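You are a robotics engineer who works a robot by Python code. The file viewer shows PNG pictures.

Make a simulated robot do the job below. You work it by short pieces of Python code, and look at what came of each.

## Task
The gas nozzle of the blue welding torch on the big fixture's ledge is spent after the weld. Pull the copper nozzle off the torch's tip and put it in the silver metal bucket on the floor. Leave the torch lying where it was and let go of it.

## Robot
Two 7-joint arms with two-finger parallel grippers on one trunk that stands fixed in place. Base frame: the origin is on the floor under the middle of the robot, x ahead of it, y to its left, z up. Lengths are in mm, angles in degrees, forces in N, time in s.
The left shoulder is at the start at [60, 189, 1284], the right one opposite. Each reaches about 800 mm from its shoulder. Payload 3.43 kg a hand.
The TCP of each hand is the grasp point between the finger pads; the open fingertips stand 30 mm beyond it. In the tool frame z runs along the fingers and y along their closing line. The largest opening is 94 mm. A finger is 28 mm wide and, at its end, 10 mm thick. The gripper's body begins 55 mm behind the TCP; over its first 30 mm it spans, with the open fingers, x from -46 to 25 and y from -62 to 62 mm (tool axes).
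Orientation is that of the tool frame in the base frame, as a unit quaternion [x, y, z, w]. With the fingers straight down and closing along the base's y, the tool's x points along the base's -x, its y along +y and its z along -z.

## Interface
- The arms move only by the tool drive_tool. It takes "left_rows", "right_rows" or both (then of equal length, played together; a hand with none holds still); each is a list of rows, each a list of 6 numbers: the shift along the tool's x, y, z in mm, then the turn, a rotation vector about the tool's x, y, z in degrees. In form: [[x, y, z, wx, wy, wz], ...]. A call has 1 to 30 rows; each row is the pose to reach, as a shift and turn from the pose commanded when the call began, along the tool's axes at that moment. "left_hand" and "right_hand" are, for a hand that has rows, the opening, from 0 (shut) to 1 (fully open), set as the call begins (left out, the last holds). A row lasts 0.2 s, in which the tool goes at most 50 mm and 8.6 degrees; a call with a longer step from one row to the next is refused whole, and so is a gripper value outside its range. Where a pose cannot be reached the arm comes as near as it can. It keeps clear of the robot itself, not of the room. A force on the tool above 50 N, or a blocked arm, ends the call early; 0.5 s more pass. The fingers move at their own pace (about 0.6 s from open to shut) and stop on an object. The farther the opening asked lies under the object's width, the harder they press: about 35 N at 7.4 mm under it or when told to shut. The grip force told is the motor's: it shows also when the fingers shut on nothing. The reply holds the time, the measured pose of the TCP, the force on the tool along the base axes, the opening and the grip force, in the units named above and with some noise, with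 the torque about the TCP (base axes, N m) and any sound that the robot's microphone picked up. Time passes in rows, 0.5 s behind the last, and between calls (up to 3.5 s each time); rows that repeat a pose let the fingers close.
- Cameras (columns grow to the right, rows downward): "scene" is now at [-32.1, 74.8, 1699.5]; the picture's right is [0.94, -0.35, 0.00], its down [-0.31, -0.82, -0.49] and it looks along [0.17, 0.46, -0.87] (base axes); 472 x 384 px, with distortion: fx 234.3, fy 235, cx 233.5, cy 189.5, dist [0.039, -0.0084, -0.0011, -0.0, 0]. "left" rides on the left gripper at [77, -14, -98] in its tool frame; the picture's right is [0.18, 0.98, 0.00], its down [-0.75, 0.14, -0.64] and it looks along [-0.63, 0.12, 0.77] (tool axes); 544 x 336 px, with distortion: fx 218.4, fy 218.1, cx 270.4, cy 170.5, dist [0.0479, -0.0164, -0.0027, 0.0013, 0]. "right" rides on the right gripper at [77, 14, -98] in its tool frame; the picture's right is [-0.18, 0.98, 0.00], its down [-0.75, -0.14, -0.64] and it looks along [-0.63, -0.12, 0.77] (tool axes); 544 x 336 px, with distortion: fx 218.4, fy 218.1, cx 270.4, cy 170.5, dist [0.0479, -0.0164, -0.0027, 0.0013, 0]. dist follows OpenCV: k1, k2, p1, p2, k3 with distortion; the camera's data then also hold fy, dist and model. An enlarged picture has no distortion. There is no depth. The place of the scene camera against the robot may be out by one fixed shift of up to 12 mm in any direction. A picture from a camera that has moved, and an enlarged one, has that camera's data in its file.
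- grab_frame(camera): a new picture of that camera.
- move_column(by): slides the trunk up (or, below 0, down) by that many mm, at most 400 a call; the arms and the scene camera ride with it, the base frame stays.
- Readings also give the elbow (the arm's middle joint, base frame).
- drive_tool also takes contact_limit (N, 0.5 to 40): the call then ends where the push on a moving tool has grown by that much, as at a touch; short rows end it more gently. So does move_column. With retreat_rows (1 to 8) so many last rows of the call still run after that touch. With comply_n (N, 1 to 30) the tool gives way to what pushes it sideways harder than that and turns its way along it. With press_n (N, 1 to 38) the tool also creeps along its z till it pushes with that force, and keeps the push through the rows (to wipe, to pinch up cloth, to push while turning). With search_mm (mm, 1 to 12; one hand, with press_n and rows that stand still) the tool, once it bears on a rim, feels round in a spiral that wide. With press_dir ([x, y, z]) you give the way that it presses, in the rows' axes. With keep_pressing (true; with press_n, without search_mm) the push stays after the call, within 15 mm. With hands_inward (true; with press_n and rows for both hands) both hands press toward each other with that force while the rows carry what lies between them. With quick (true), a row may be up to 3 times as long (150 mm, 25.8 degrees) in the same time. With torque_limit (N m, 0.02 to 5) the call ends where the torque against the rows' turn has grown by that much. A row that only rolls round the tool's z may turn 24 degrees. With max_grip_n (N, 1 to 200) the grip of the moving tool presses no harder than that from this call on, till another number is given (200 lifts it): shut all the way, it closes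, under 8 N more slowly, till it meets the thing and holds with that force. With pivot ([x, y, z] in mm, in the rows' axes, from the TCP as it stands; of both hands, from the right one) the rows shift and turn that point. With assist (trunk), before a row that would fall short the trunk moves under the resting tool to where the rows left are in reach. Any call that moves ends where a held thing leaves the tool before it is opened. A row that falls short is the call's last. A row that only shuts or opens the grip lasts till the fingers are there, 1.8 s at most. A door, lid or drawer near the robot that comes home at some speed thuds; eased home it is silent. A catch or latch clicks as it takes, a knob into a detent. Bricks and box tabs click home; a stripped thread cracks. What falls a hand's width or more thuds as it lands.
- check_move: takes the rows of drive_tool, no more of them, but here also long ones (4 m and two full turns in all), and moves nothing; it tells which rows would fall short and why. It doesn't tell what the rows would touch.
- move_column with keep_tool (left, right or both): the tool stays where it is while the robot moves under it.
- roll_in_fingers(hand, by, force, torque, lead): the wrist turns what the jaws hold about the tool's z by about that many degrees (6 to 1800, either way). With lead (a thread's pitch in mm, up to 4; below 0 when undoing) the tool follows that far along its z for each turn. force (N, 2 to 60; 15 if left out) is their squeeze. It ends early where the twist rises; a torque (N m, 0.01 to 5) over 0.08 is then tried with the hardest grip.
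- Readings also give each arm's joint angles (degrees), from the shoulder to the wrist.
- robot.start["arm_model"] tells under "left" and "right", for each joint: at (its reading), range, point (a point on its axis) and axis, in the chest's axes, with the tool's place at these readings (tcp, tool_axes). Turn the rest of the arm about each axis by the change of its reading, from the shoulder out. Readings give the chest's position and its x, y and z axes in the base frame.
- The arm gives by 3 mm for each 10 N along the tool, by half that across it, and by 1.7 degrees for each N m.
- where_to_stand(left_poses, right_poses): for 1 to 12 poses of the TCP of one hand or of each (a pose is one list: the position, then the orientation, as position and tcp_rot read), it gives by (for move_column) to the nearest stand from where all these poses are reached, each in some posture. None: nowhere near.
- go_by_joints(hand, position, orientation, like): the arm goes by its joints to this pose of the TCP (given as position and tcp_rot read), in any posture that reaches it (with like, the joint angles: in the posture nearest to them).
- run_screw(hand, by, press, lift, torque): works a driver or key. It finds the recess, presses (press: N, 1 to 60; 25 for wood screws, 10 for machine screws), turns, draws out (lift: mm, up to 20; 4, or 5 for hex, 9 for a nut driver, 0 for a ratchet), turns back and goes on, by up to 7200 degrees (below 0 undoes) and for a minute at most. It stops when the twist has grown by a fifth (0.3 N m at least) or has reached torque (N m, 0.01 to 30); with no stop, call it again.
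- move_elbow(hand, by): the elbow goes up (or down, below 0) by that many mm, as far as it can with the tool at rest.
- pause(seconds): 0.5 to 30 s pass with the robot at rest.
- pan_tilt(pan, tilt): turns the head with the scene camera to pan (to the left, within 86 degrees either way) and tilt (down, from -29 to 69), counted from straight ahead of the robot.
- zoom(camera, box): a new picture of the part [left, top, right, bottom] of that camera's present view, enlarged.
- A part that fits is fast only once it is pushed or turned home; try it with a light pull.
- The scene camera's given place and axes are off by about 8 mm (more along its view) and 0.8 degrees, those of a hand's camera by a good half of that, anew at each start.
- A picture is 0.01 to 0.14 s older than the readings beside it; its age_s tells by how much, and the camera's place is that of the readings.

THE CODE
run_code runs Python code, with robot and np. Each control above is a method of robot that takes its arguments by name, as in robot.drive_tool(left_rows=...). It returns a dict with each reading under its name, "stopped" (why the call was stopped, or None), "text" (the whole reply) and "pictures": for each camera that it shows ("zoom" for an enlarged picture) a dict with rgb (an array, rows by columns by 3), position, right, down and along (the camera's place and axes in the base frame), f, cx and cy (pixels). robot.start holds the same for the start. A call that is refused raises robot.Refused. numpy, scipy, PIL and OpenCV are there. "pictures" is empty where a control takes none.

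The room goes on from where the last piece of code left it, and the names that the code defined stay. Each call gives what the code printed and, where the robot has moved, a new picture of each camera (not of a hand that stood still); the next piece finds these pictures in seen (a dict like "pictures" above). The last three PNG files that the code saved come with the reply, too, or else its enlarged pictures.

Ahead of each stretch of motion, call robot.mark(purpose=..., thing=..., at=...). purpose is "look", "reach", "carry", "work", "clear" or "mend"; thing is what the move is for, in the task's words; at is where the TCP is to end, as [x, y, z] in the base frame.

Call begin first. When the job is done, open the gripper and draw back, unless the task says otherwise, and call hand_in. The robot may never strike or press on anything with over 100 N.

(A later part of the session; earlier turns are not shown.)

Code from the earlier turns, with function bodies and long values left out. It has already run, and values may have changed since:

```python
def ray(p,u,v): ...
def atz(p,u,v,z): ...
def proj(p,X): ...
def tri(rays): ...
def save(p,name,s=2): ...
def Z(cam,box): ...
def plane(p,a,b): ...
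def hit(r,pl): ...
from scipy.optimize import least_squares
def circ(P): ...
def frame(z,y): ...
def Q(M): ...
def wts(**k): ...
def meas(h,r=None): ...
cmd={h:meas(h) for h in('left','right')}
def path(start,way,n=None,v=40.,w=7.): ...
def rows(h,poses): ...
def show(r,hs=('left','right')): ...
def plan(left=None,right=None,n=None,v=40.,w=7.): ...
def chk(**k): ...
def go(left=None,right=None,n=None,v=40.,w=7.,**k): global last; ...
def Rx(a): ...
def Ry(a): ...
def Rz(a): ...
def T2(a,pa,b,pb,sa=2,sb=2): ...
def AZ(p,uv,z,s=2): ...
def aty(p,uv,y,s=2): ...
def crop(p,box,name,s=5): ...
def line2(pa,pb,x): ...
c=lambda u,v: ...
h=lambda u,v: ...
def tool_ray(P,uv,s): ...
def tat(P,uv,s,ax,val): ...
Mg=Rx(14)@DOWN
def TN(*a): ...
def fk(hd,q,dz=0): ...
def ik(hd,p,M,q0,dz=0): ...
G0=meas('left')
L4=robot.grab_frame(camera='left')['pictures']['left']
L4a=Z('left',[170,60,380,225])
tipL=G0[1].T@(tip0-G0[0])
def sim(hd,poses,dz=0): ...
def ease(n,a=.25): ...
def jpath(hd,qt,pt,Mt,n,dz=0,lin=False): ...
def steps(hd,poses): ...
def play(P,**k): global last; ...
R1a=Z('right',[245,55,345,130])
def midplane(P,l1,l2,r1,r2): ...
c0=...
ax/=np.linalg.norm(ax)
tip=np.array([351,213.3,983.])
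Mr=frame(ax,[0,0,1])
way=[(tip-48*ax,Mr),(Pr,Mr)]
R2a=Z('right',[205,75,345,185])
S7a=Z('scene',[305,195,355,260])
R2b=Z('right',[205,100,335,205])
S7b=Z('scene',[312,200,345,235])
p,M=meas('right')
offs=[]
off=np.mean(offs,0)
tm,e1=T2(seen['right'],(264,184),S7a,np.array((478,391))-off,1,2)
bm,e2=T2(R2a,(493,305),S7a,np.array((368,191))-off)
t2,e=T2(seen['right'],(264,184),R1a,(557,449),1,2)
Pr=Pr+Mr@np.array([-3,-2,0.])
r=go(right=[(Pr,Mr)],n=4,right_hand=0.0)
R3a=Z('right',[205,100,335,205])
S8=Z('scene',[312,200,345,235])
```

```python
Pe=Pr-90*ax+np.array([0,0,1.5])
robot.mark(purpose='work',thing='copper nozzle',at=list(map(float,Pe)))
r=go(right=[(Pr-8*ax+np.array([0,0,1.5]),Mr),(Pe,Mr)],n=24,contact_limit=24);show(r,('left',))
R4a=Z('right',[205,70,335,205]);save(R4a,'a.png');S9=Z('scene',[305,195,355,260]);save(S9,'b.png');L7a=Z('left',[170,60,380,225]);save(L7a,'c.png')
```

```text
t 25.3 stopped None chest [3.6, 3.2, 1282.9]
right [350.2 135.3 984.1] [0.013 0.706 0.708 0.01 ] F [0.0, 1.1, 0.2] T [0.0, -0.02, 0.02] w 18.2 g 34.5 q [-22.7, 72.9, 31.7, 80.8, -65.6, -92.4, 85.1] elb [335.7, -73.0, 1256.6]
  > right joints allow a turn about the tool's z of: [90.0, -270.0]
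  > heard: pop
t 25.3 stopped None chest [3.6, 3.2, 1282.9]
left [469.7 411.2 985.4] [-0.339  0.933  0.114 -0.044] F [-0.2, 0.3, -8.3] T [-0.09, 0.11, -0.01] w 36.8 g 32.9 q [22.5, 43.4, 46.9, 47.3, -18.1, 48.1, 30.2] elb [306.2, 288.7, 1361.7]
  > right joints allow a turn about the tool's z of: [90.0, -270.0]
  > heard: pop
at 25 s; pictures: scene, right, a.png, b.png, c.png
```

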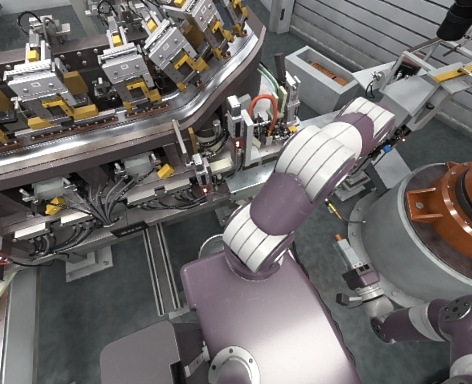

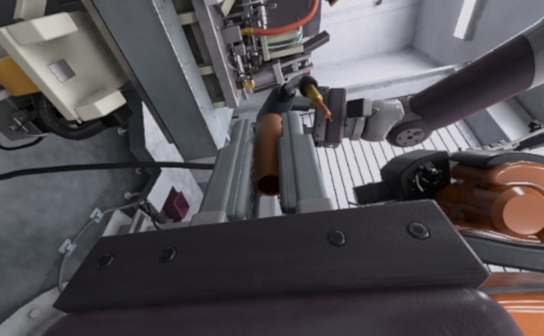

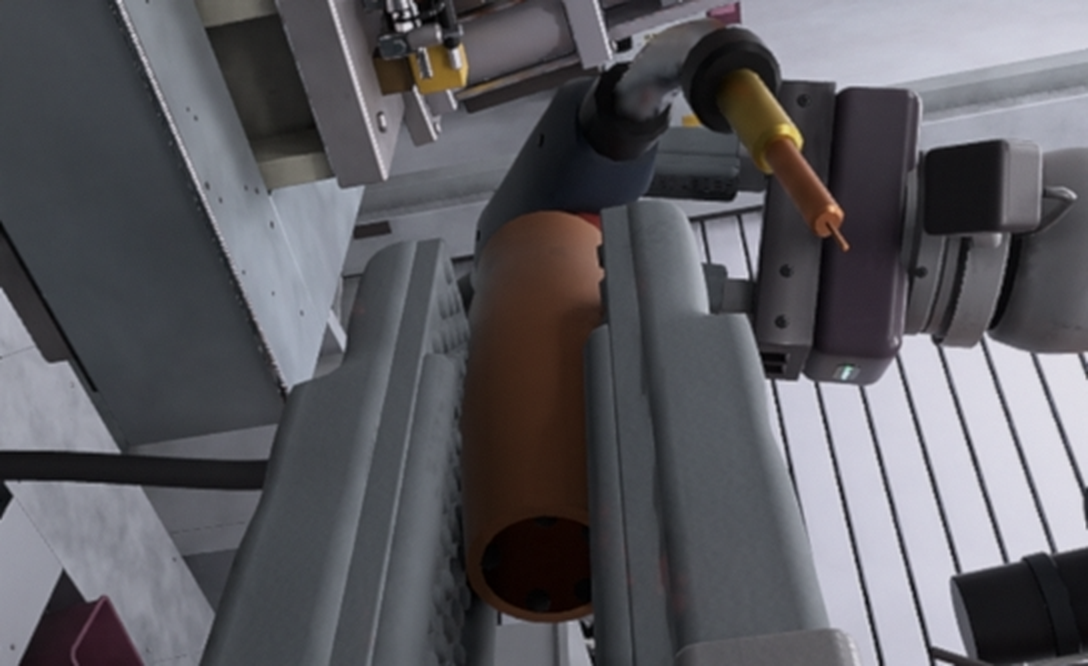

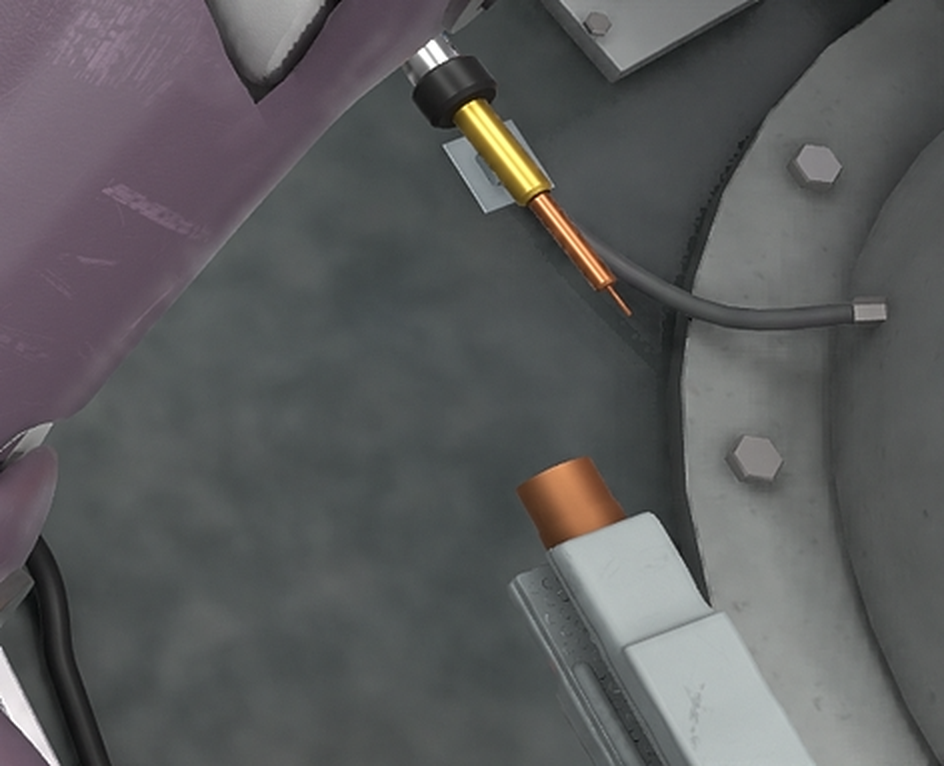

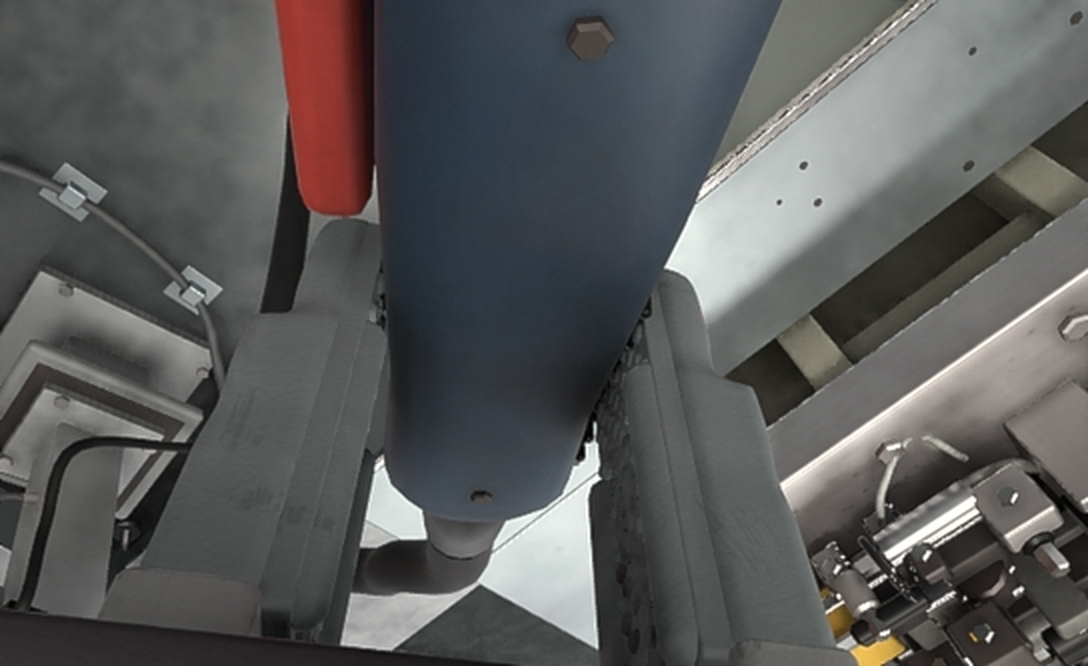

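```python
L7=robot.grab_frame(camera='left')['pictures']['left'];R4=seen['right'];S9f=seen['scene']
pl_,Ml=meas('left')
def tr(P,uv,s,pose):
    o,d=ray(P,(uv[0]+.5)/s-.5,(uv[1]+.5)/s-.5);return pose[1].T@(o-pose[0]),pose[1].T@d
s1=G0[1].T@(atz(L4,299,20,812)-G0[0]);s2=G0[1].T@(AZ(L4a,(481,557),812)-G0[0]);tg=G0[1].T@(AZ(L4a,(352,162),800)-G0[0]);print(s1,s2,tg)
def fitgrip(obs):
    def f(x):
        out=[]
        for X,(o,d) in obs:
            Y=c0+Ry(x[0])@(X-c0)+[x[1],0,x[2]];out+=list(np.cross(Y-o,d))
        return out+[.05*x[1],.05*x[2]]
    s=least_squares(f,[15,0,0]);return s.x,s.fun.round(1)
print(fitgrip([(s1,tr(L7a,(590,37),2,(pl_,Ml))),(s2,tr(L7a,(481,497),2,(pl_,Ml))),(tg,tr(L7a,(338,214),2,(pl_,Ml)))]))
print('contact tip',T2(R4a,(828,222),S9,np.array((604,283))-off))
for ang in (18,22,26):print(ang,pl_+Ml@(c0+Ry(ang)@(tipL-c0)))
save(R4,'a.png',3);save(L7,'b.png',3);S9b=Z('scene',[265,110,395,290]);save(S9b,'c.png')
```

```text
[67.037 -0.928  9.427] [-38.176  -0.858   8.989] [ 26.461 -27.961  15.079]
(array([18.945, -7.727, 11.726]), array([ 1.9, -0.9,  0.6, -0.1, -0.3, -0.1,  2.1,  1.2,  1.2, -0.4,  0.6]))
contact tip (array([ 372.176,  217.161, 1032.098]), [0.15582232991006958, 0.155822329910154])
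18 [ 364.364  213.756 1026.912]
22 [ 371.338  215.079 1040.752]
26 [ 378.991  217.117 1054.139]
at 25 s; pictures: a.png, b.png, c.png
```

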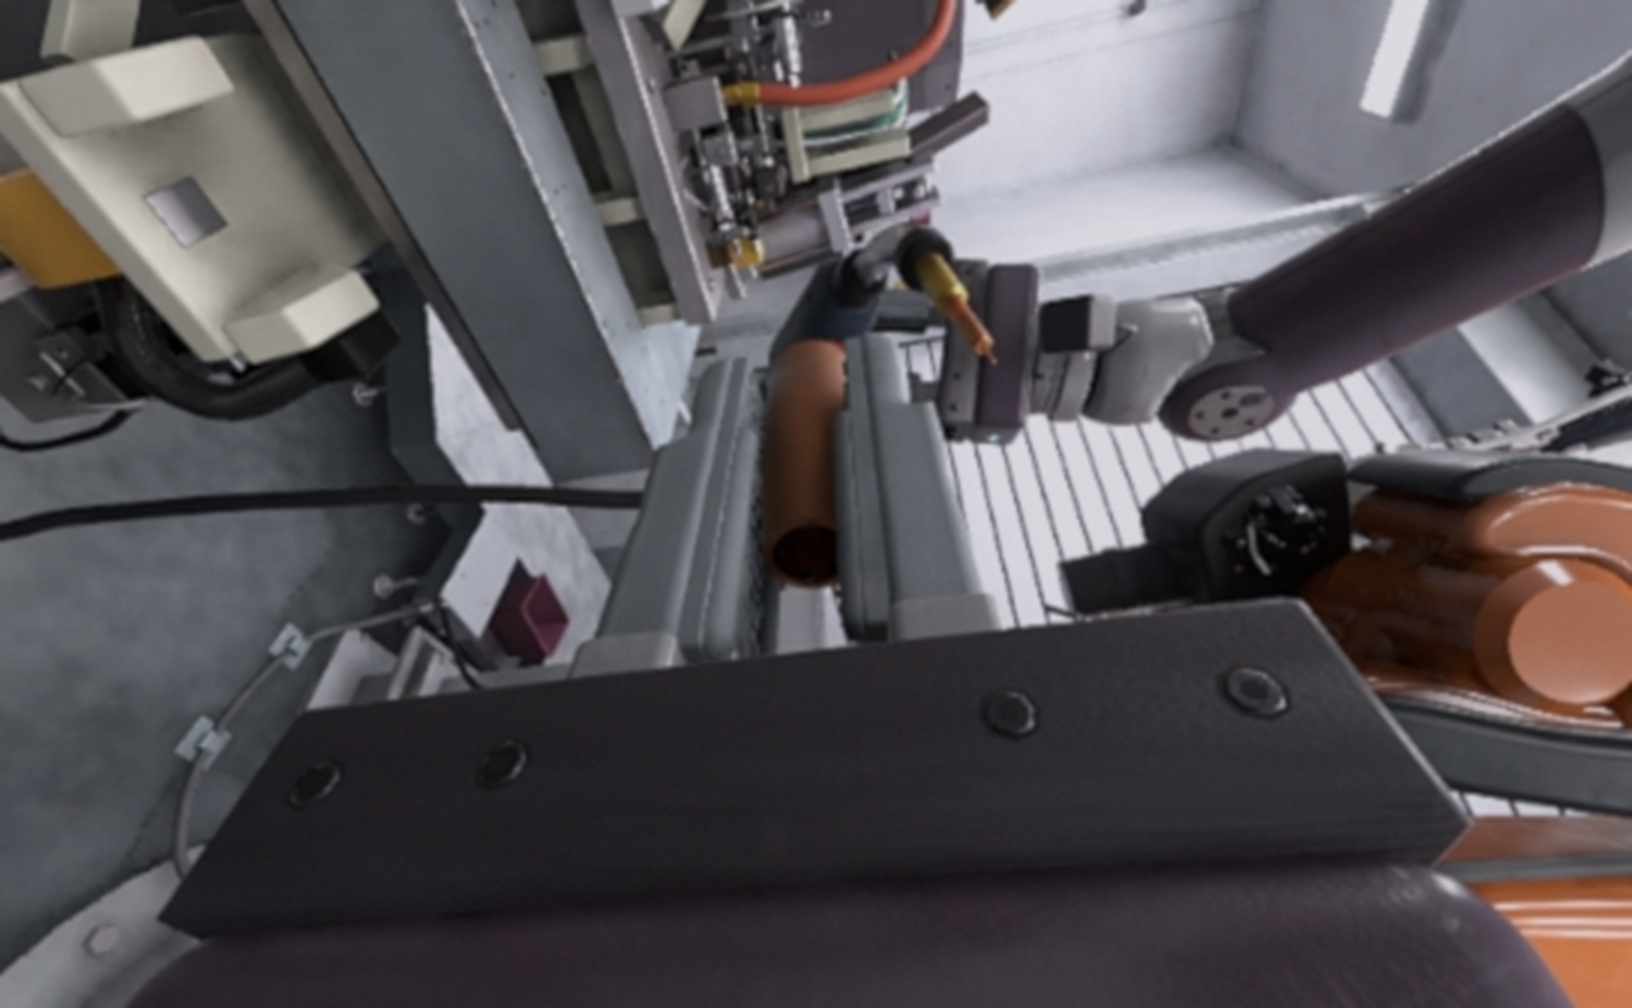

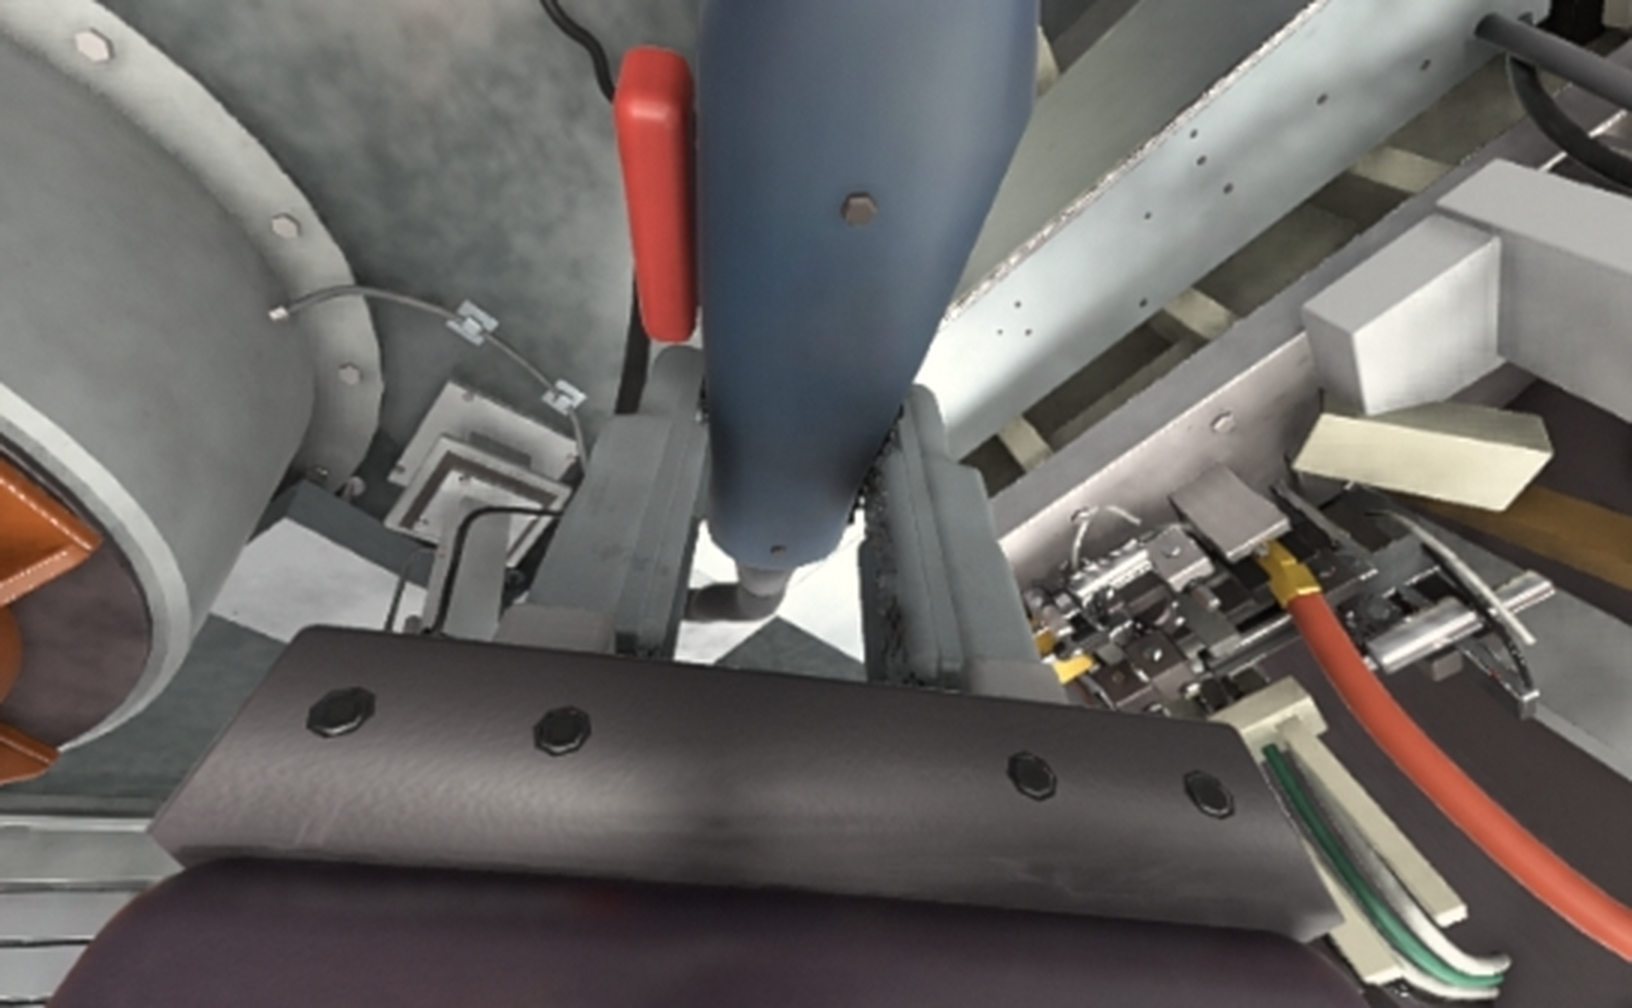

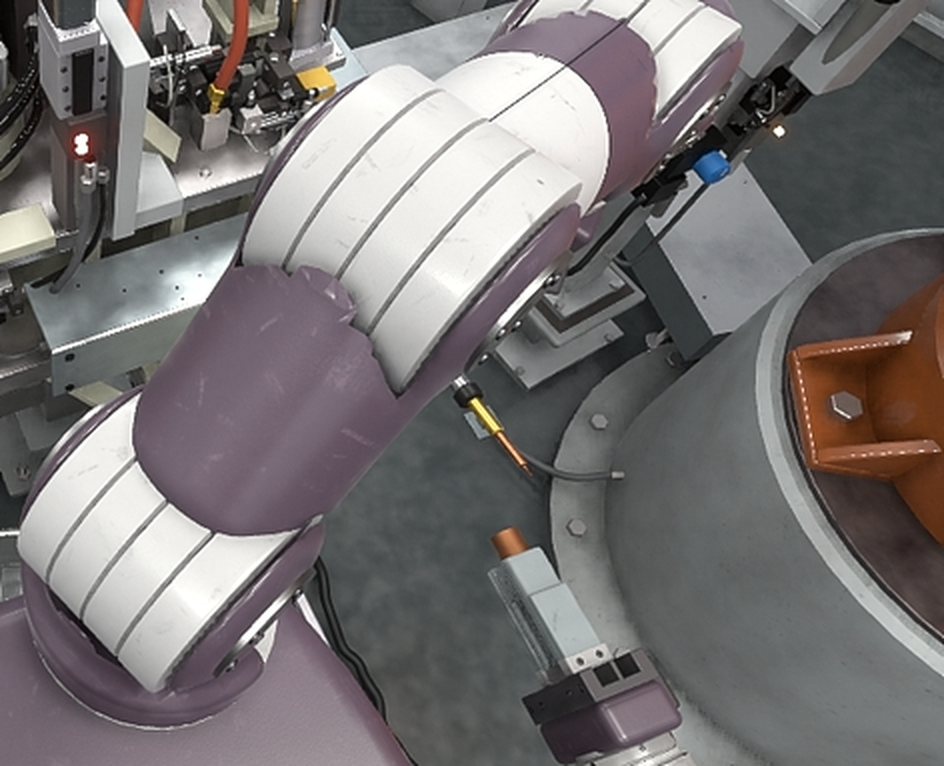

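```python
for q in [(630,390),(637,310),(700,603),(600,70)]:
    cs=np.array([(640,497),(560,495),(450,493),(300,497),(100,515),(0,530)])
    best=min((tri([ray(L7,q[0]/3,q[1]/3),ray(R4,u/3,np.interp(u,cs[::-1,0],cs[::-1,1])/3)]) for u in range(0,720,10)),key=lambda t:t[1][0]);print(q,best)
Pd=G0[0].copy()
way=[(np.array([385,535,925.]),Rz(10)@Mg),(Pd-62*Mg[:,2]+np.array([14,0,0]),Mg)]
chk(left=way,v=22,w=4)
robot.mark(purpose='carry',thing='blue welding torch',at=list(map(float,Pd)))
r=go(left=way,v=22,w=4)
L8=robot.grab_frame(camera='left')['pictures']['left'];save(L8,'a.png',3);R5a=Z('right',[130,0,330,170]);save(R5a,'b.png');S10=Z('scene',[205,110,345,230]);save(S10,'c.png')
```

```text
(630, 390) (array([606.539, 501.342, 677.119]), [0.5766033055840538, 0.5766033055838922])
(637, 310) (array([582.583, 490.945, 608.109]), [0.11786059646144396, 0.11786059646140609])
(700, 603) (array([876.253, 857.418, 490.831]), [0.9943233743322313, 0.9943233743319859])
(600, 70) (array([495.204, 390.736, 543.945]), [0.1858676841625905, 0.18586768416259772])
15 rows: every row is in reach
t 28.6 stopped None chest [2.9, 3.7, 1283.6]
left [345.3 576.5 882.3] [-0.002  0.993  0.121  0.001] F [-0.9, -0.4, -6.8] T [-0.05, -0.16, -0.1] w 36.4 g 32.6 q [49.9, 55.8, 46.6, 49.2, -27.4, 19.6, -24.5] elb [237.8, 402.8, 1306.4]
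  > left joints allow a turn about the tool's z of: [160.0, -210.0]
at 29 s; pictures: scene, left, a.png, b.png, c.png
```

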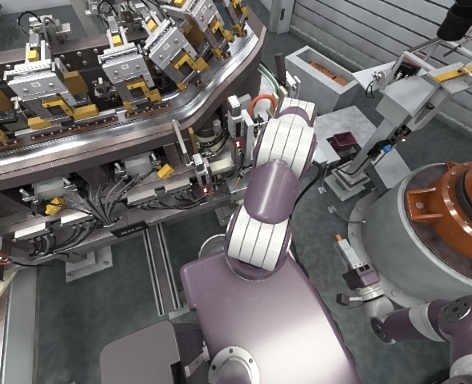

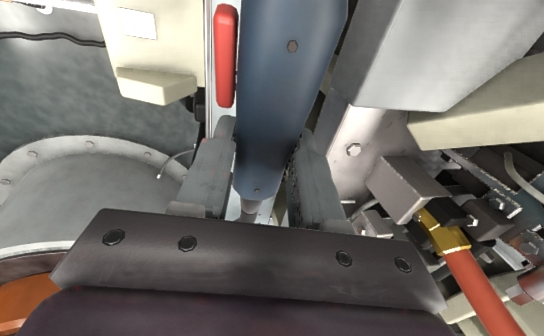

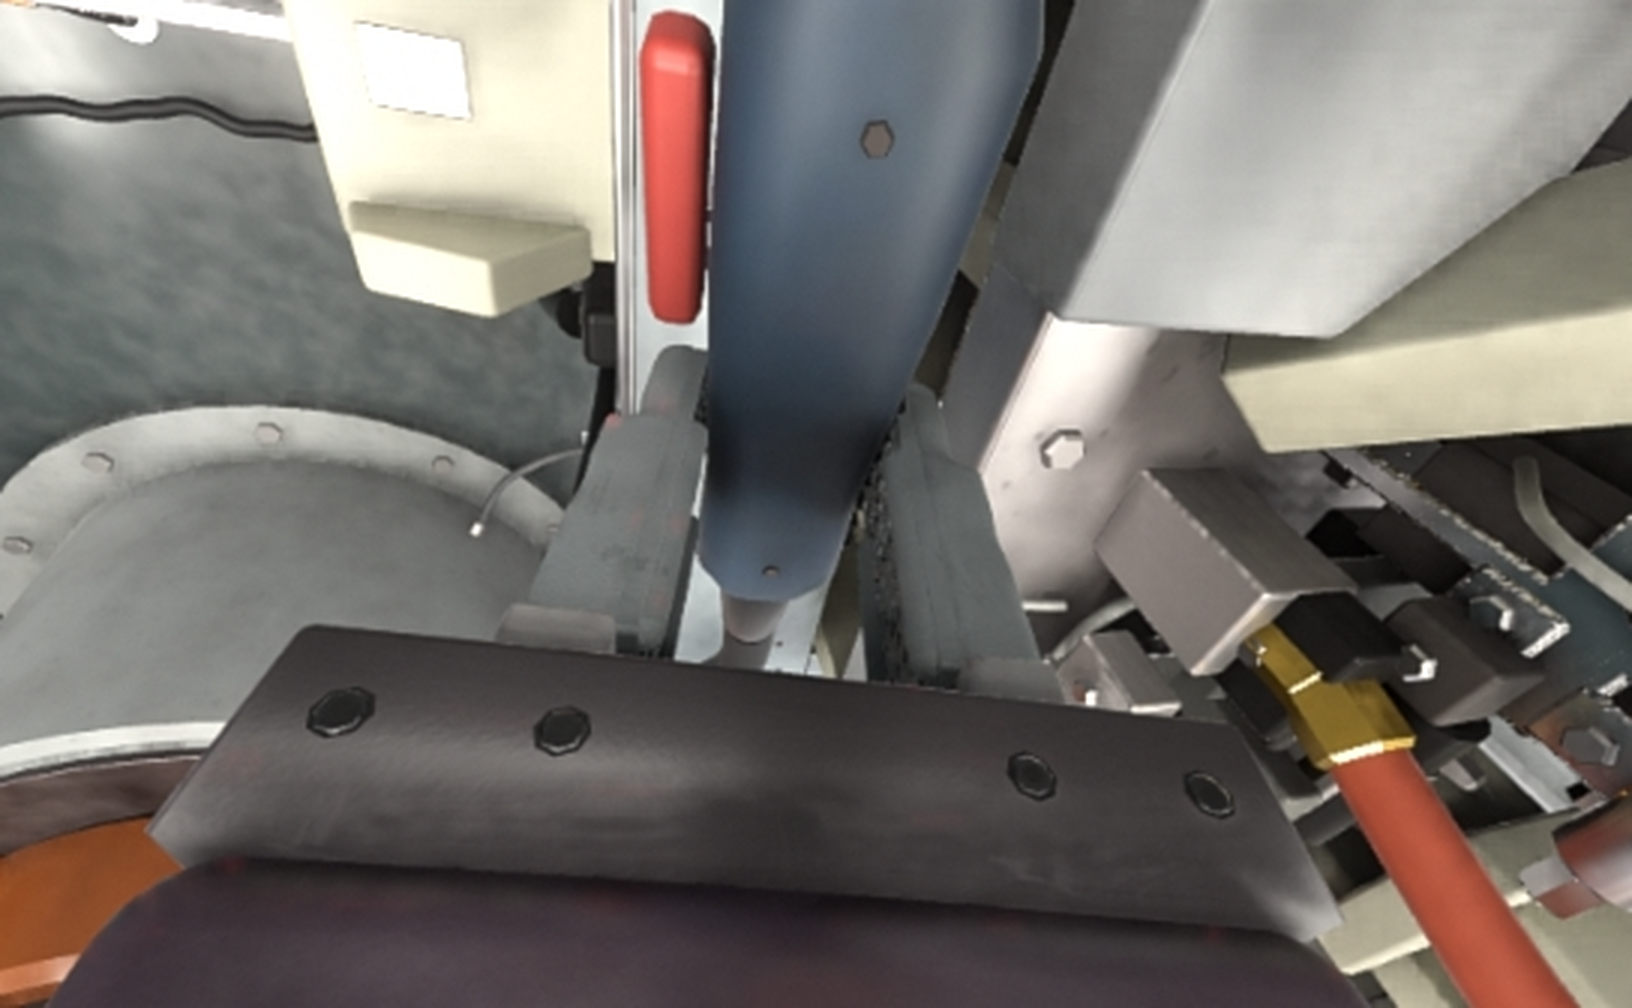

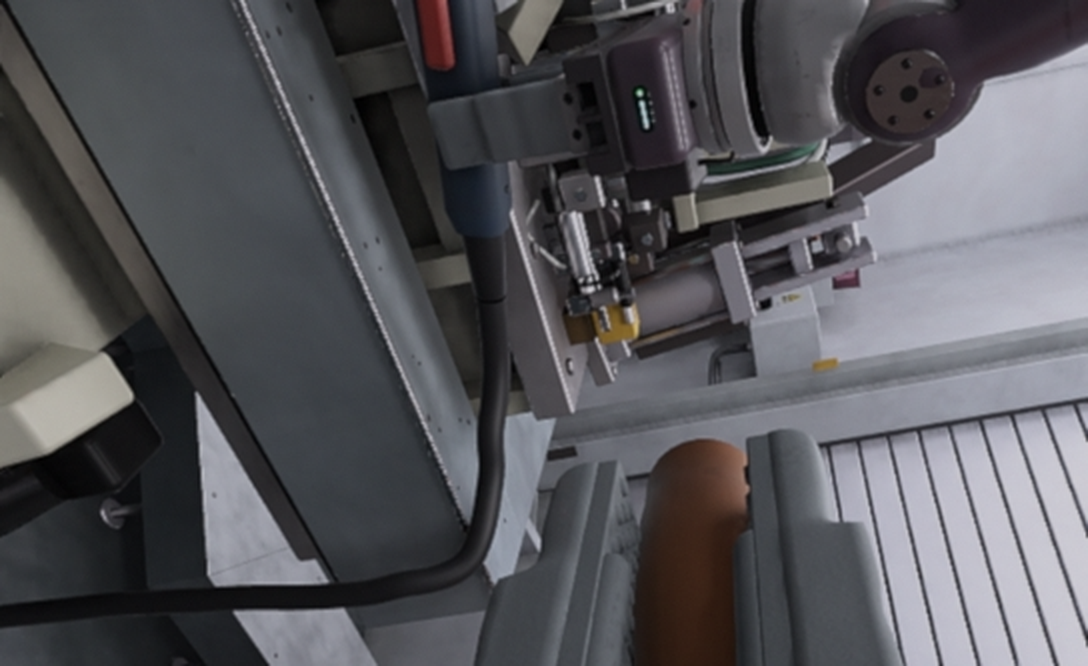

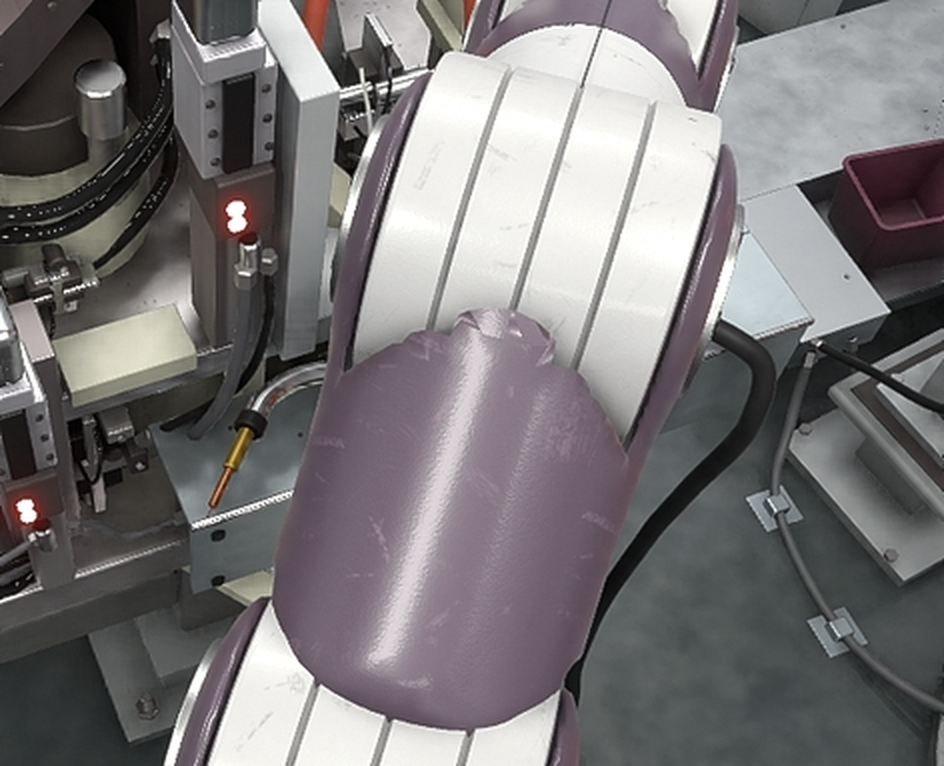

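```python
Pd=G0[0]+np.array([0.5,0,-1.0])
r=go(left=[(Pd-25*Mg[:,2]+np.array([3,0,0]),Mg),(Pd,Mg)],n=12,contact_limit=9)
L9=robot.grab_frame(camera='left')['pictures']['left'];L9a=Z('left',[170,60,380,225]);save(L9a,'a.png');R6a=Z('right',[130,0,330,170]);save(R6a,'b.png');S11=Z('scene',[205,165,255,205]);save(S11,'c.png')
```

```text
t 32.1 stopped None chest [2.7, 3.5, 1283.6]
left [331.4 589.7 822.4] [-0.001  0.993  0.122  0.002] F [0.5, -0.8, -5.3] T [-0.06, -0.26, -0.1] w 36.4 g 32.3 q [52.5, 70.5, 41.0, 40.8, -27.6, 18.2, -26.8] elb [234.7, 413.7, 1245.3]
  > left joints allow a turn about the tool's z of: [160.0, -210.0]
at 32 s; pictures: scene, left, a.png, b.png, c.png
```

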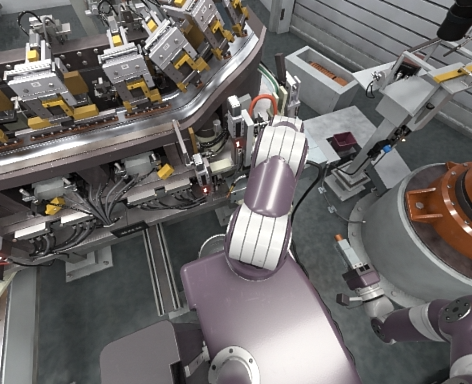

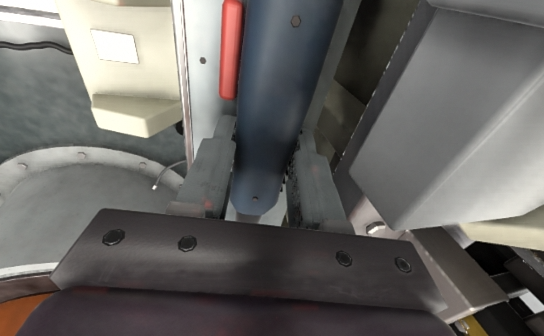

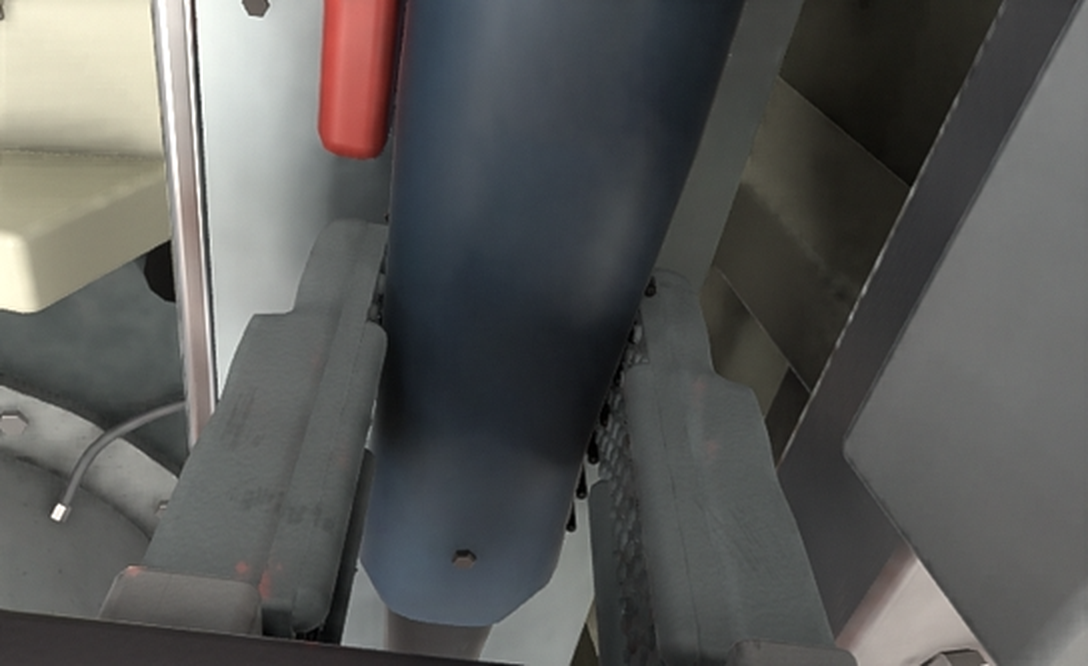

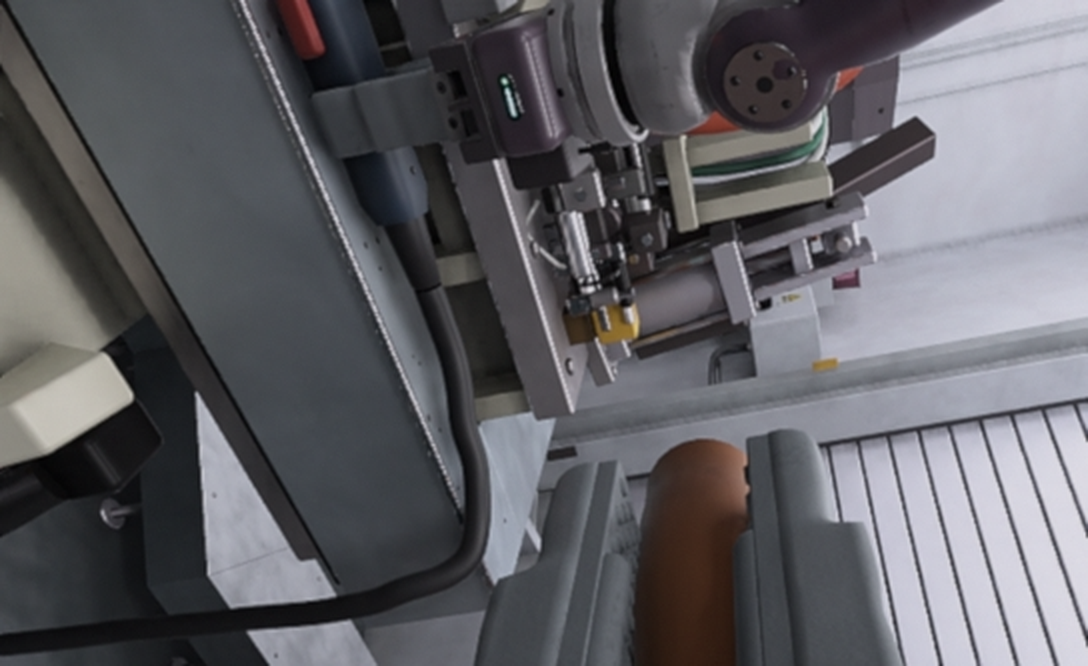

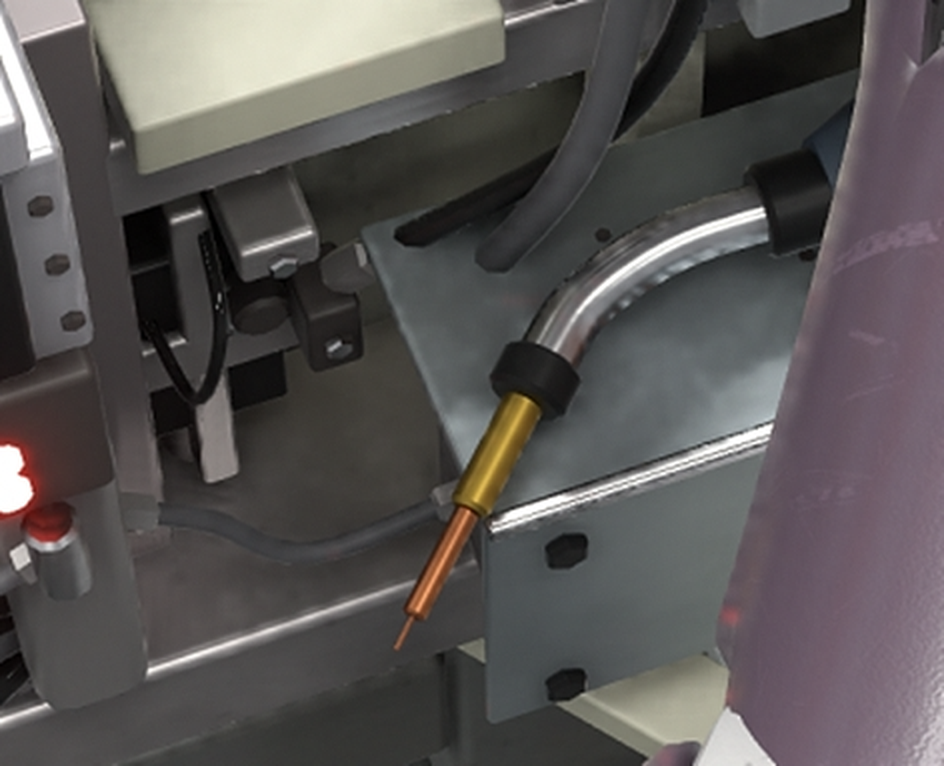

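```python
Pd2=Pd+np.array([-0.5,0.5,-3.2])
r=go(left=[(Pd2,Mg)],n=2,contact_limit=8)
if r['left_ft_force'][2]>-2.5:
    robot.mark(purpose='clear',thing='blue welding torch',at=list(map(float,Pd2-90*Mg[:,2])))
    r=go(left=[(cmd['left'][0]+np.array([0,0,2.5]),Mg)],n=3,left_hand=50/94)
L10a=Z('left',[170,60,380,225]);save(L10a,'a.png');R7a=Z('right',[130,0,330,170]);save(R7a,'b.png');S12=Z('scene',[205,165,255,205]);save(S12,'c.png')
```

```text
t 33.5 stopped stopped in row 2 (left hand): the force on the tool changed by as much as was asked; the commanded pose now lies on the row's line, as far along as the tool got chest [2.7, 3.7, 1283.6]
left [331.4 591.9 821.3] [-0.001  0.993  0.122  0.001] F [0.2, 0.2, -5.2] T [-0.03, -0.16, -0.11] w 36.4 g 32.8 q [52.5, 70.5, 40.9, 40.8, -27.6, 18.3, -26.8] elb [234.7, 413.7, 1245.3]
  > left joints allow a turn about the tool's z of: [160.0, -210.0]
  > stopped in row 2 (left hand): the force on the tool changed by as much as was asked; the commanded pose now lies on the row's line, as far along as the tool got
at 33 s; pictures: scene, a.png, b.png, c.png
```

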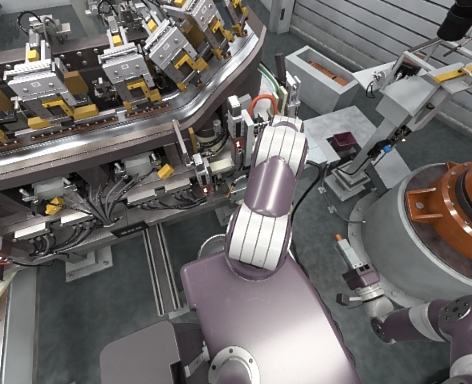

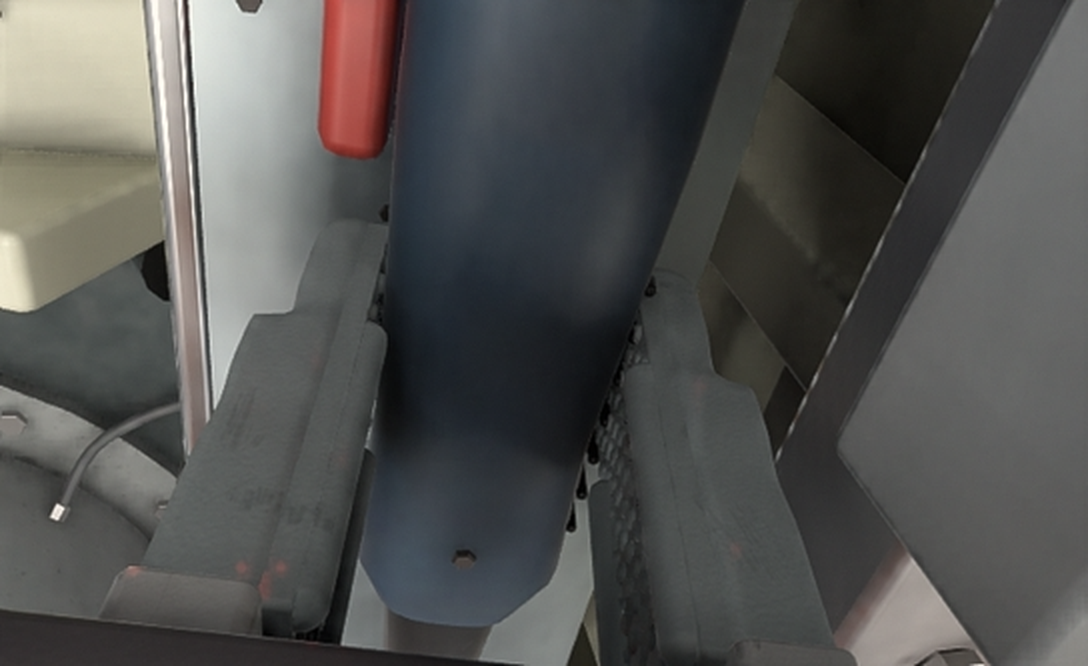

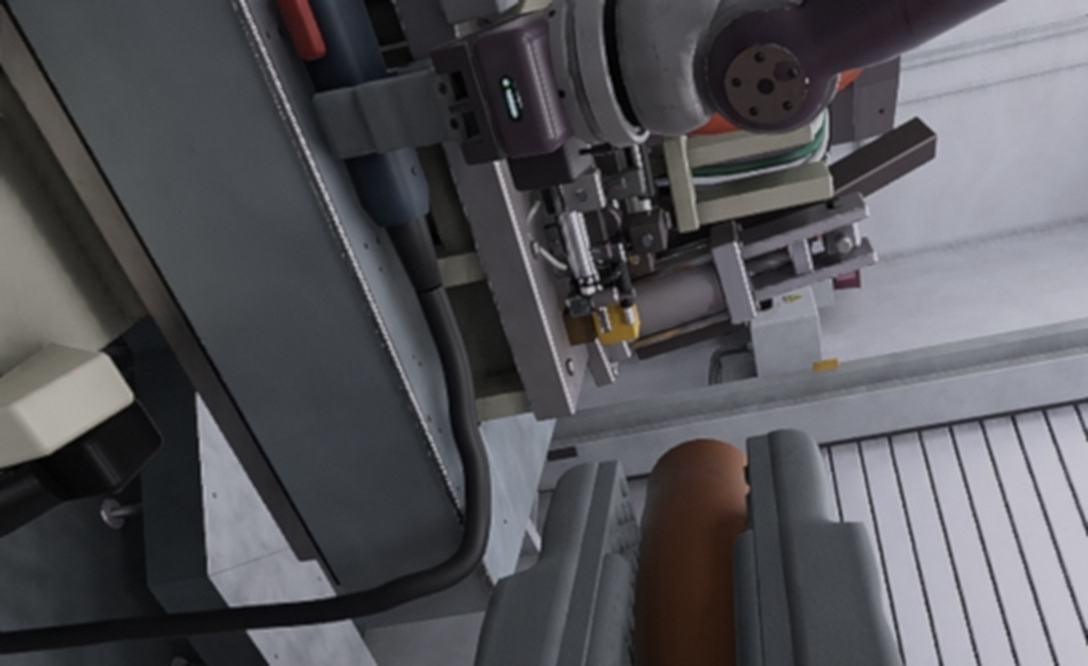

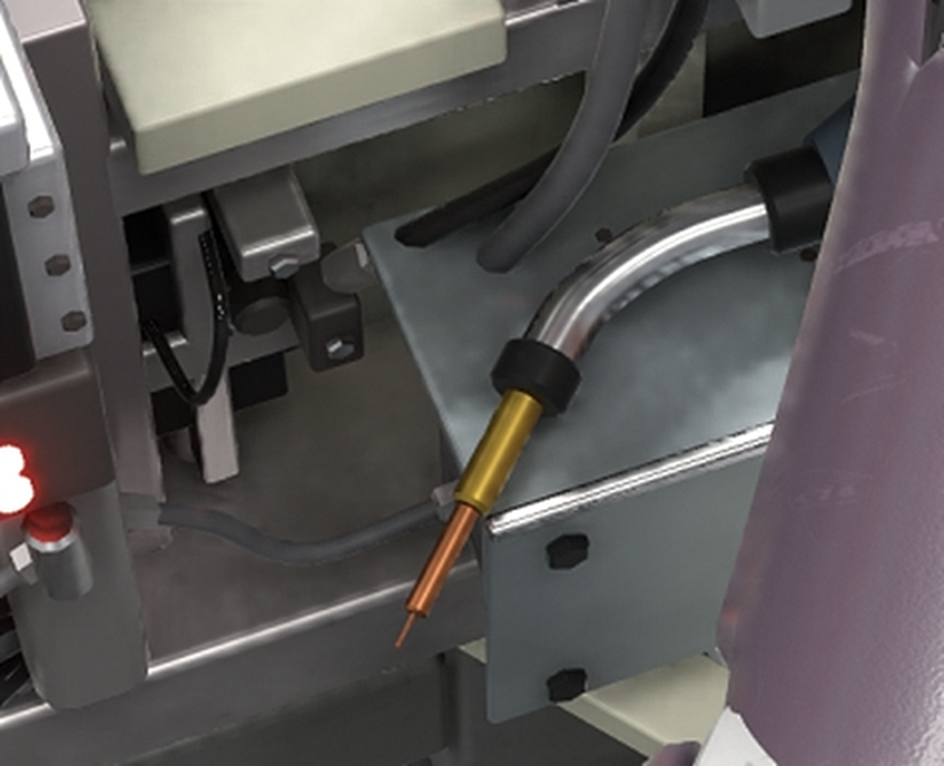

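```python
cmd['left']=(meas('left')[0],Mg)
robot.mark(purpose='clear',thing='blue welding torch',at=list(map(float,cmd['left'][0]-90*Mg[:,2])))
r=go(left=[(cmd['left'][0]+np.array([0,-1,1.0]),Mg)],n=4,left_hand=50/94)
L10a=Z('left',[170,60,380,225]);save(L10a,'a.png');R7a=Z('right',[130,0,330,170]);save(R7a,'b.png');S12=Z('scene',[205,165,255,205]);save(S12,'c.png')
```

```text
t 34.6 stopped None chest [2.4, 2.4, 1282.8]
left [331.5 590.3 821.8] [-0.001  0.993  0.122  0.   ] F [-0.4, 0.0, -0.5] T [0.0, -0.01, -0.01] w 49.7 g 0.1 q [52.5, 70.7, 40.8, 40.7, -27.5, 18.5, -26.9] elb [234.9, 414.4, 1245.0]
  > left joints allow a turn about the tool's z of: [160.0, -210.0]
at 35 s; pictures: scene, left, a.png, b.png, c.png
```

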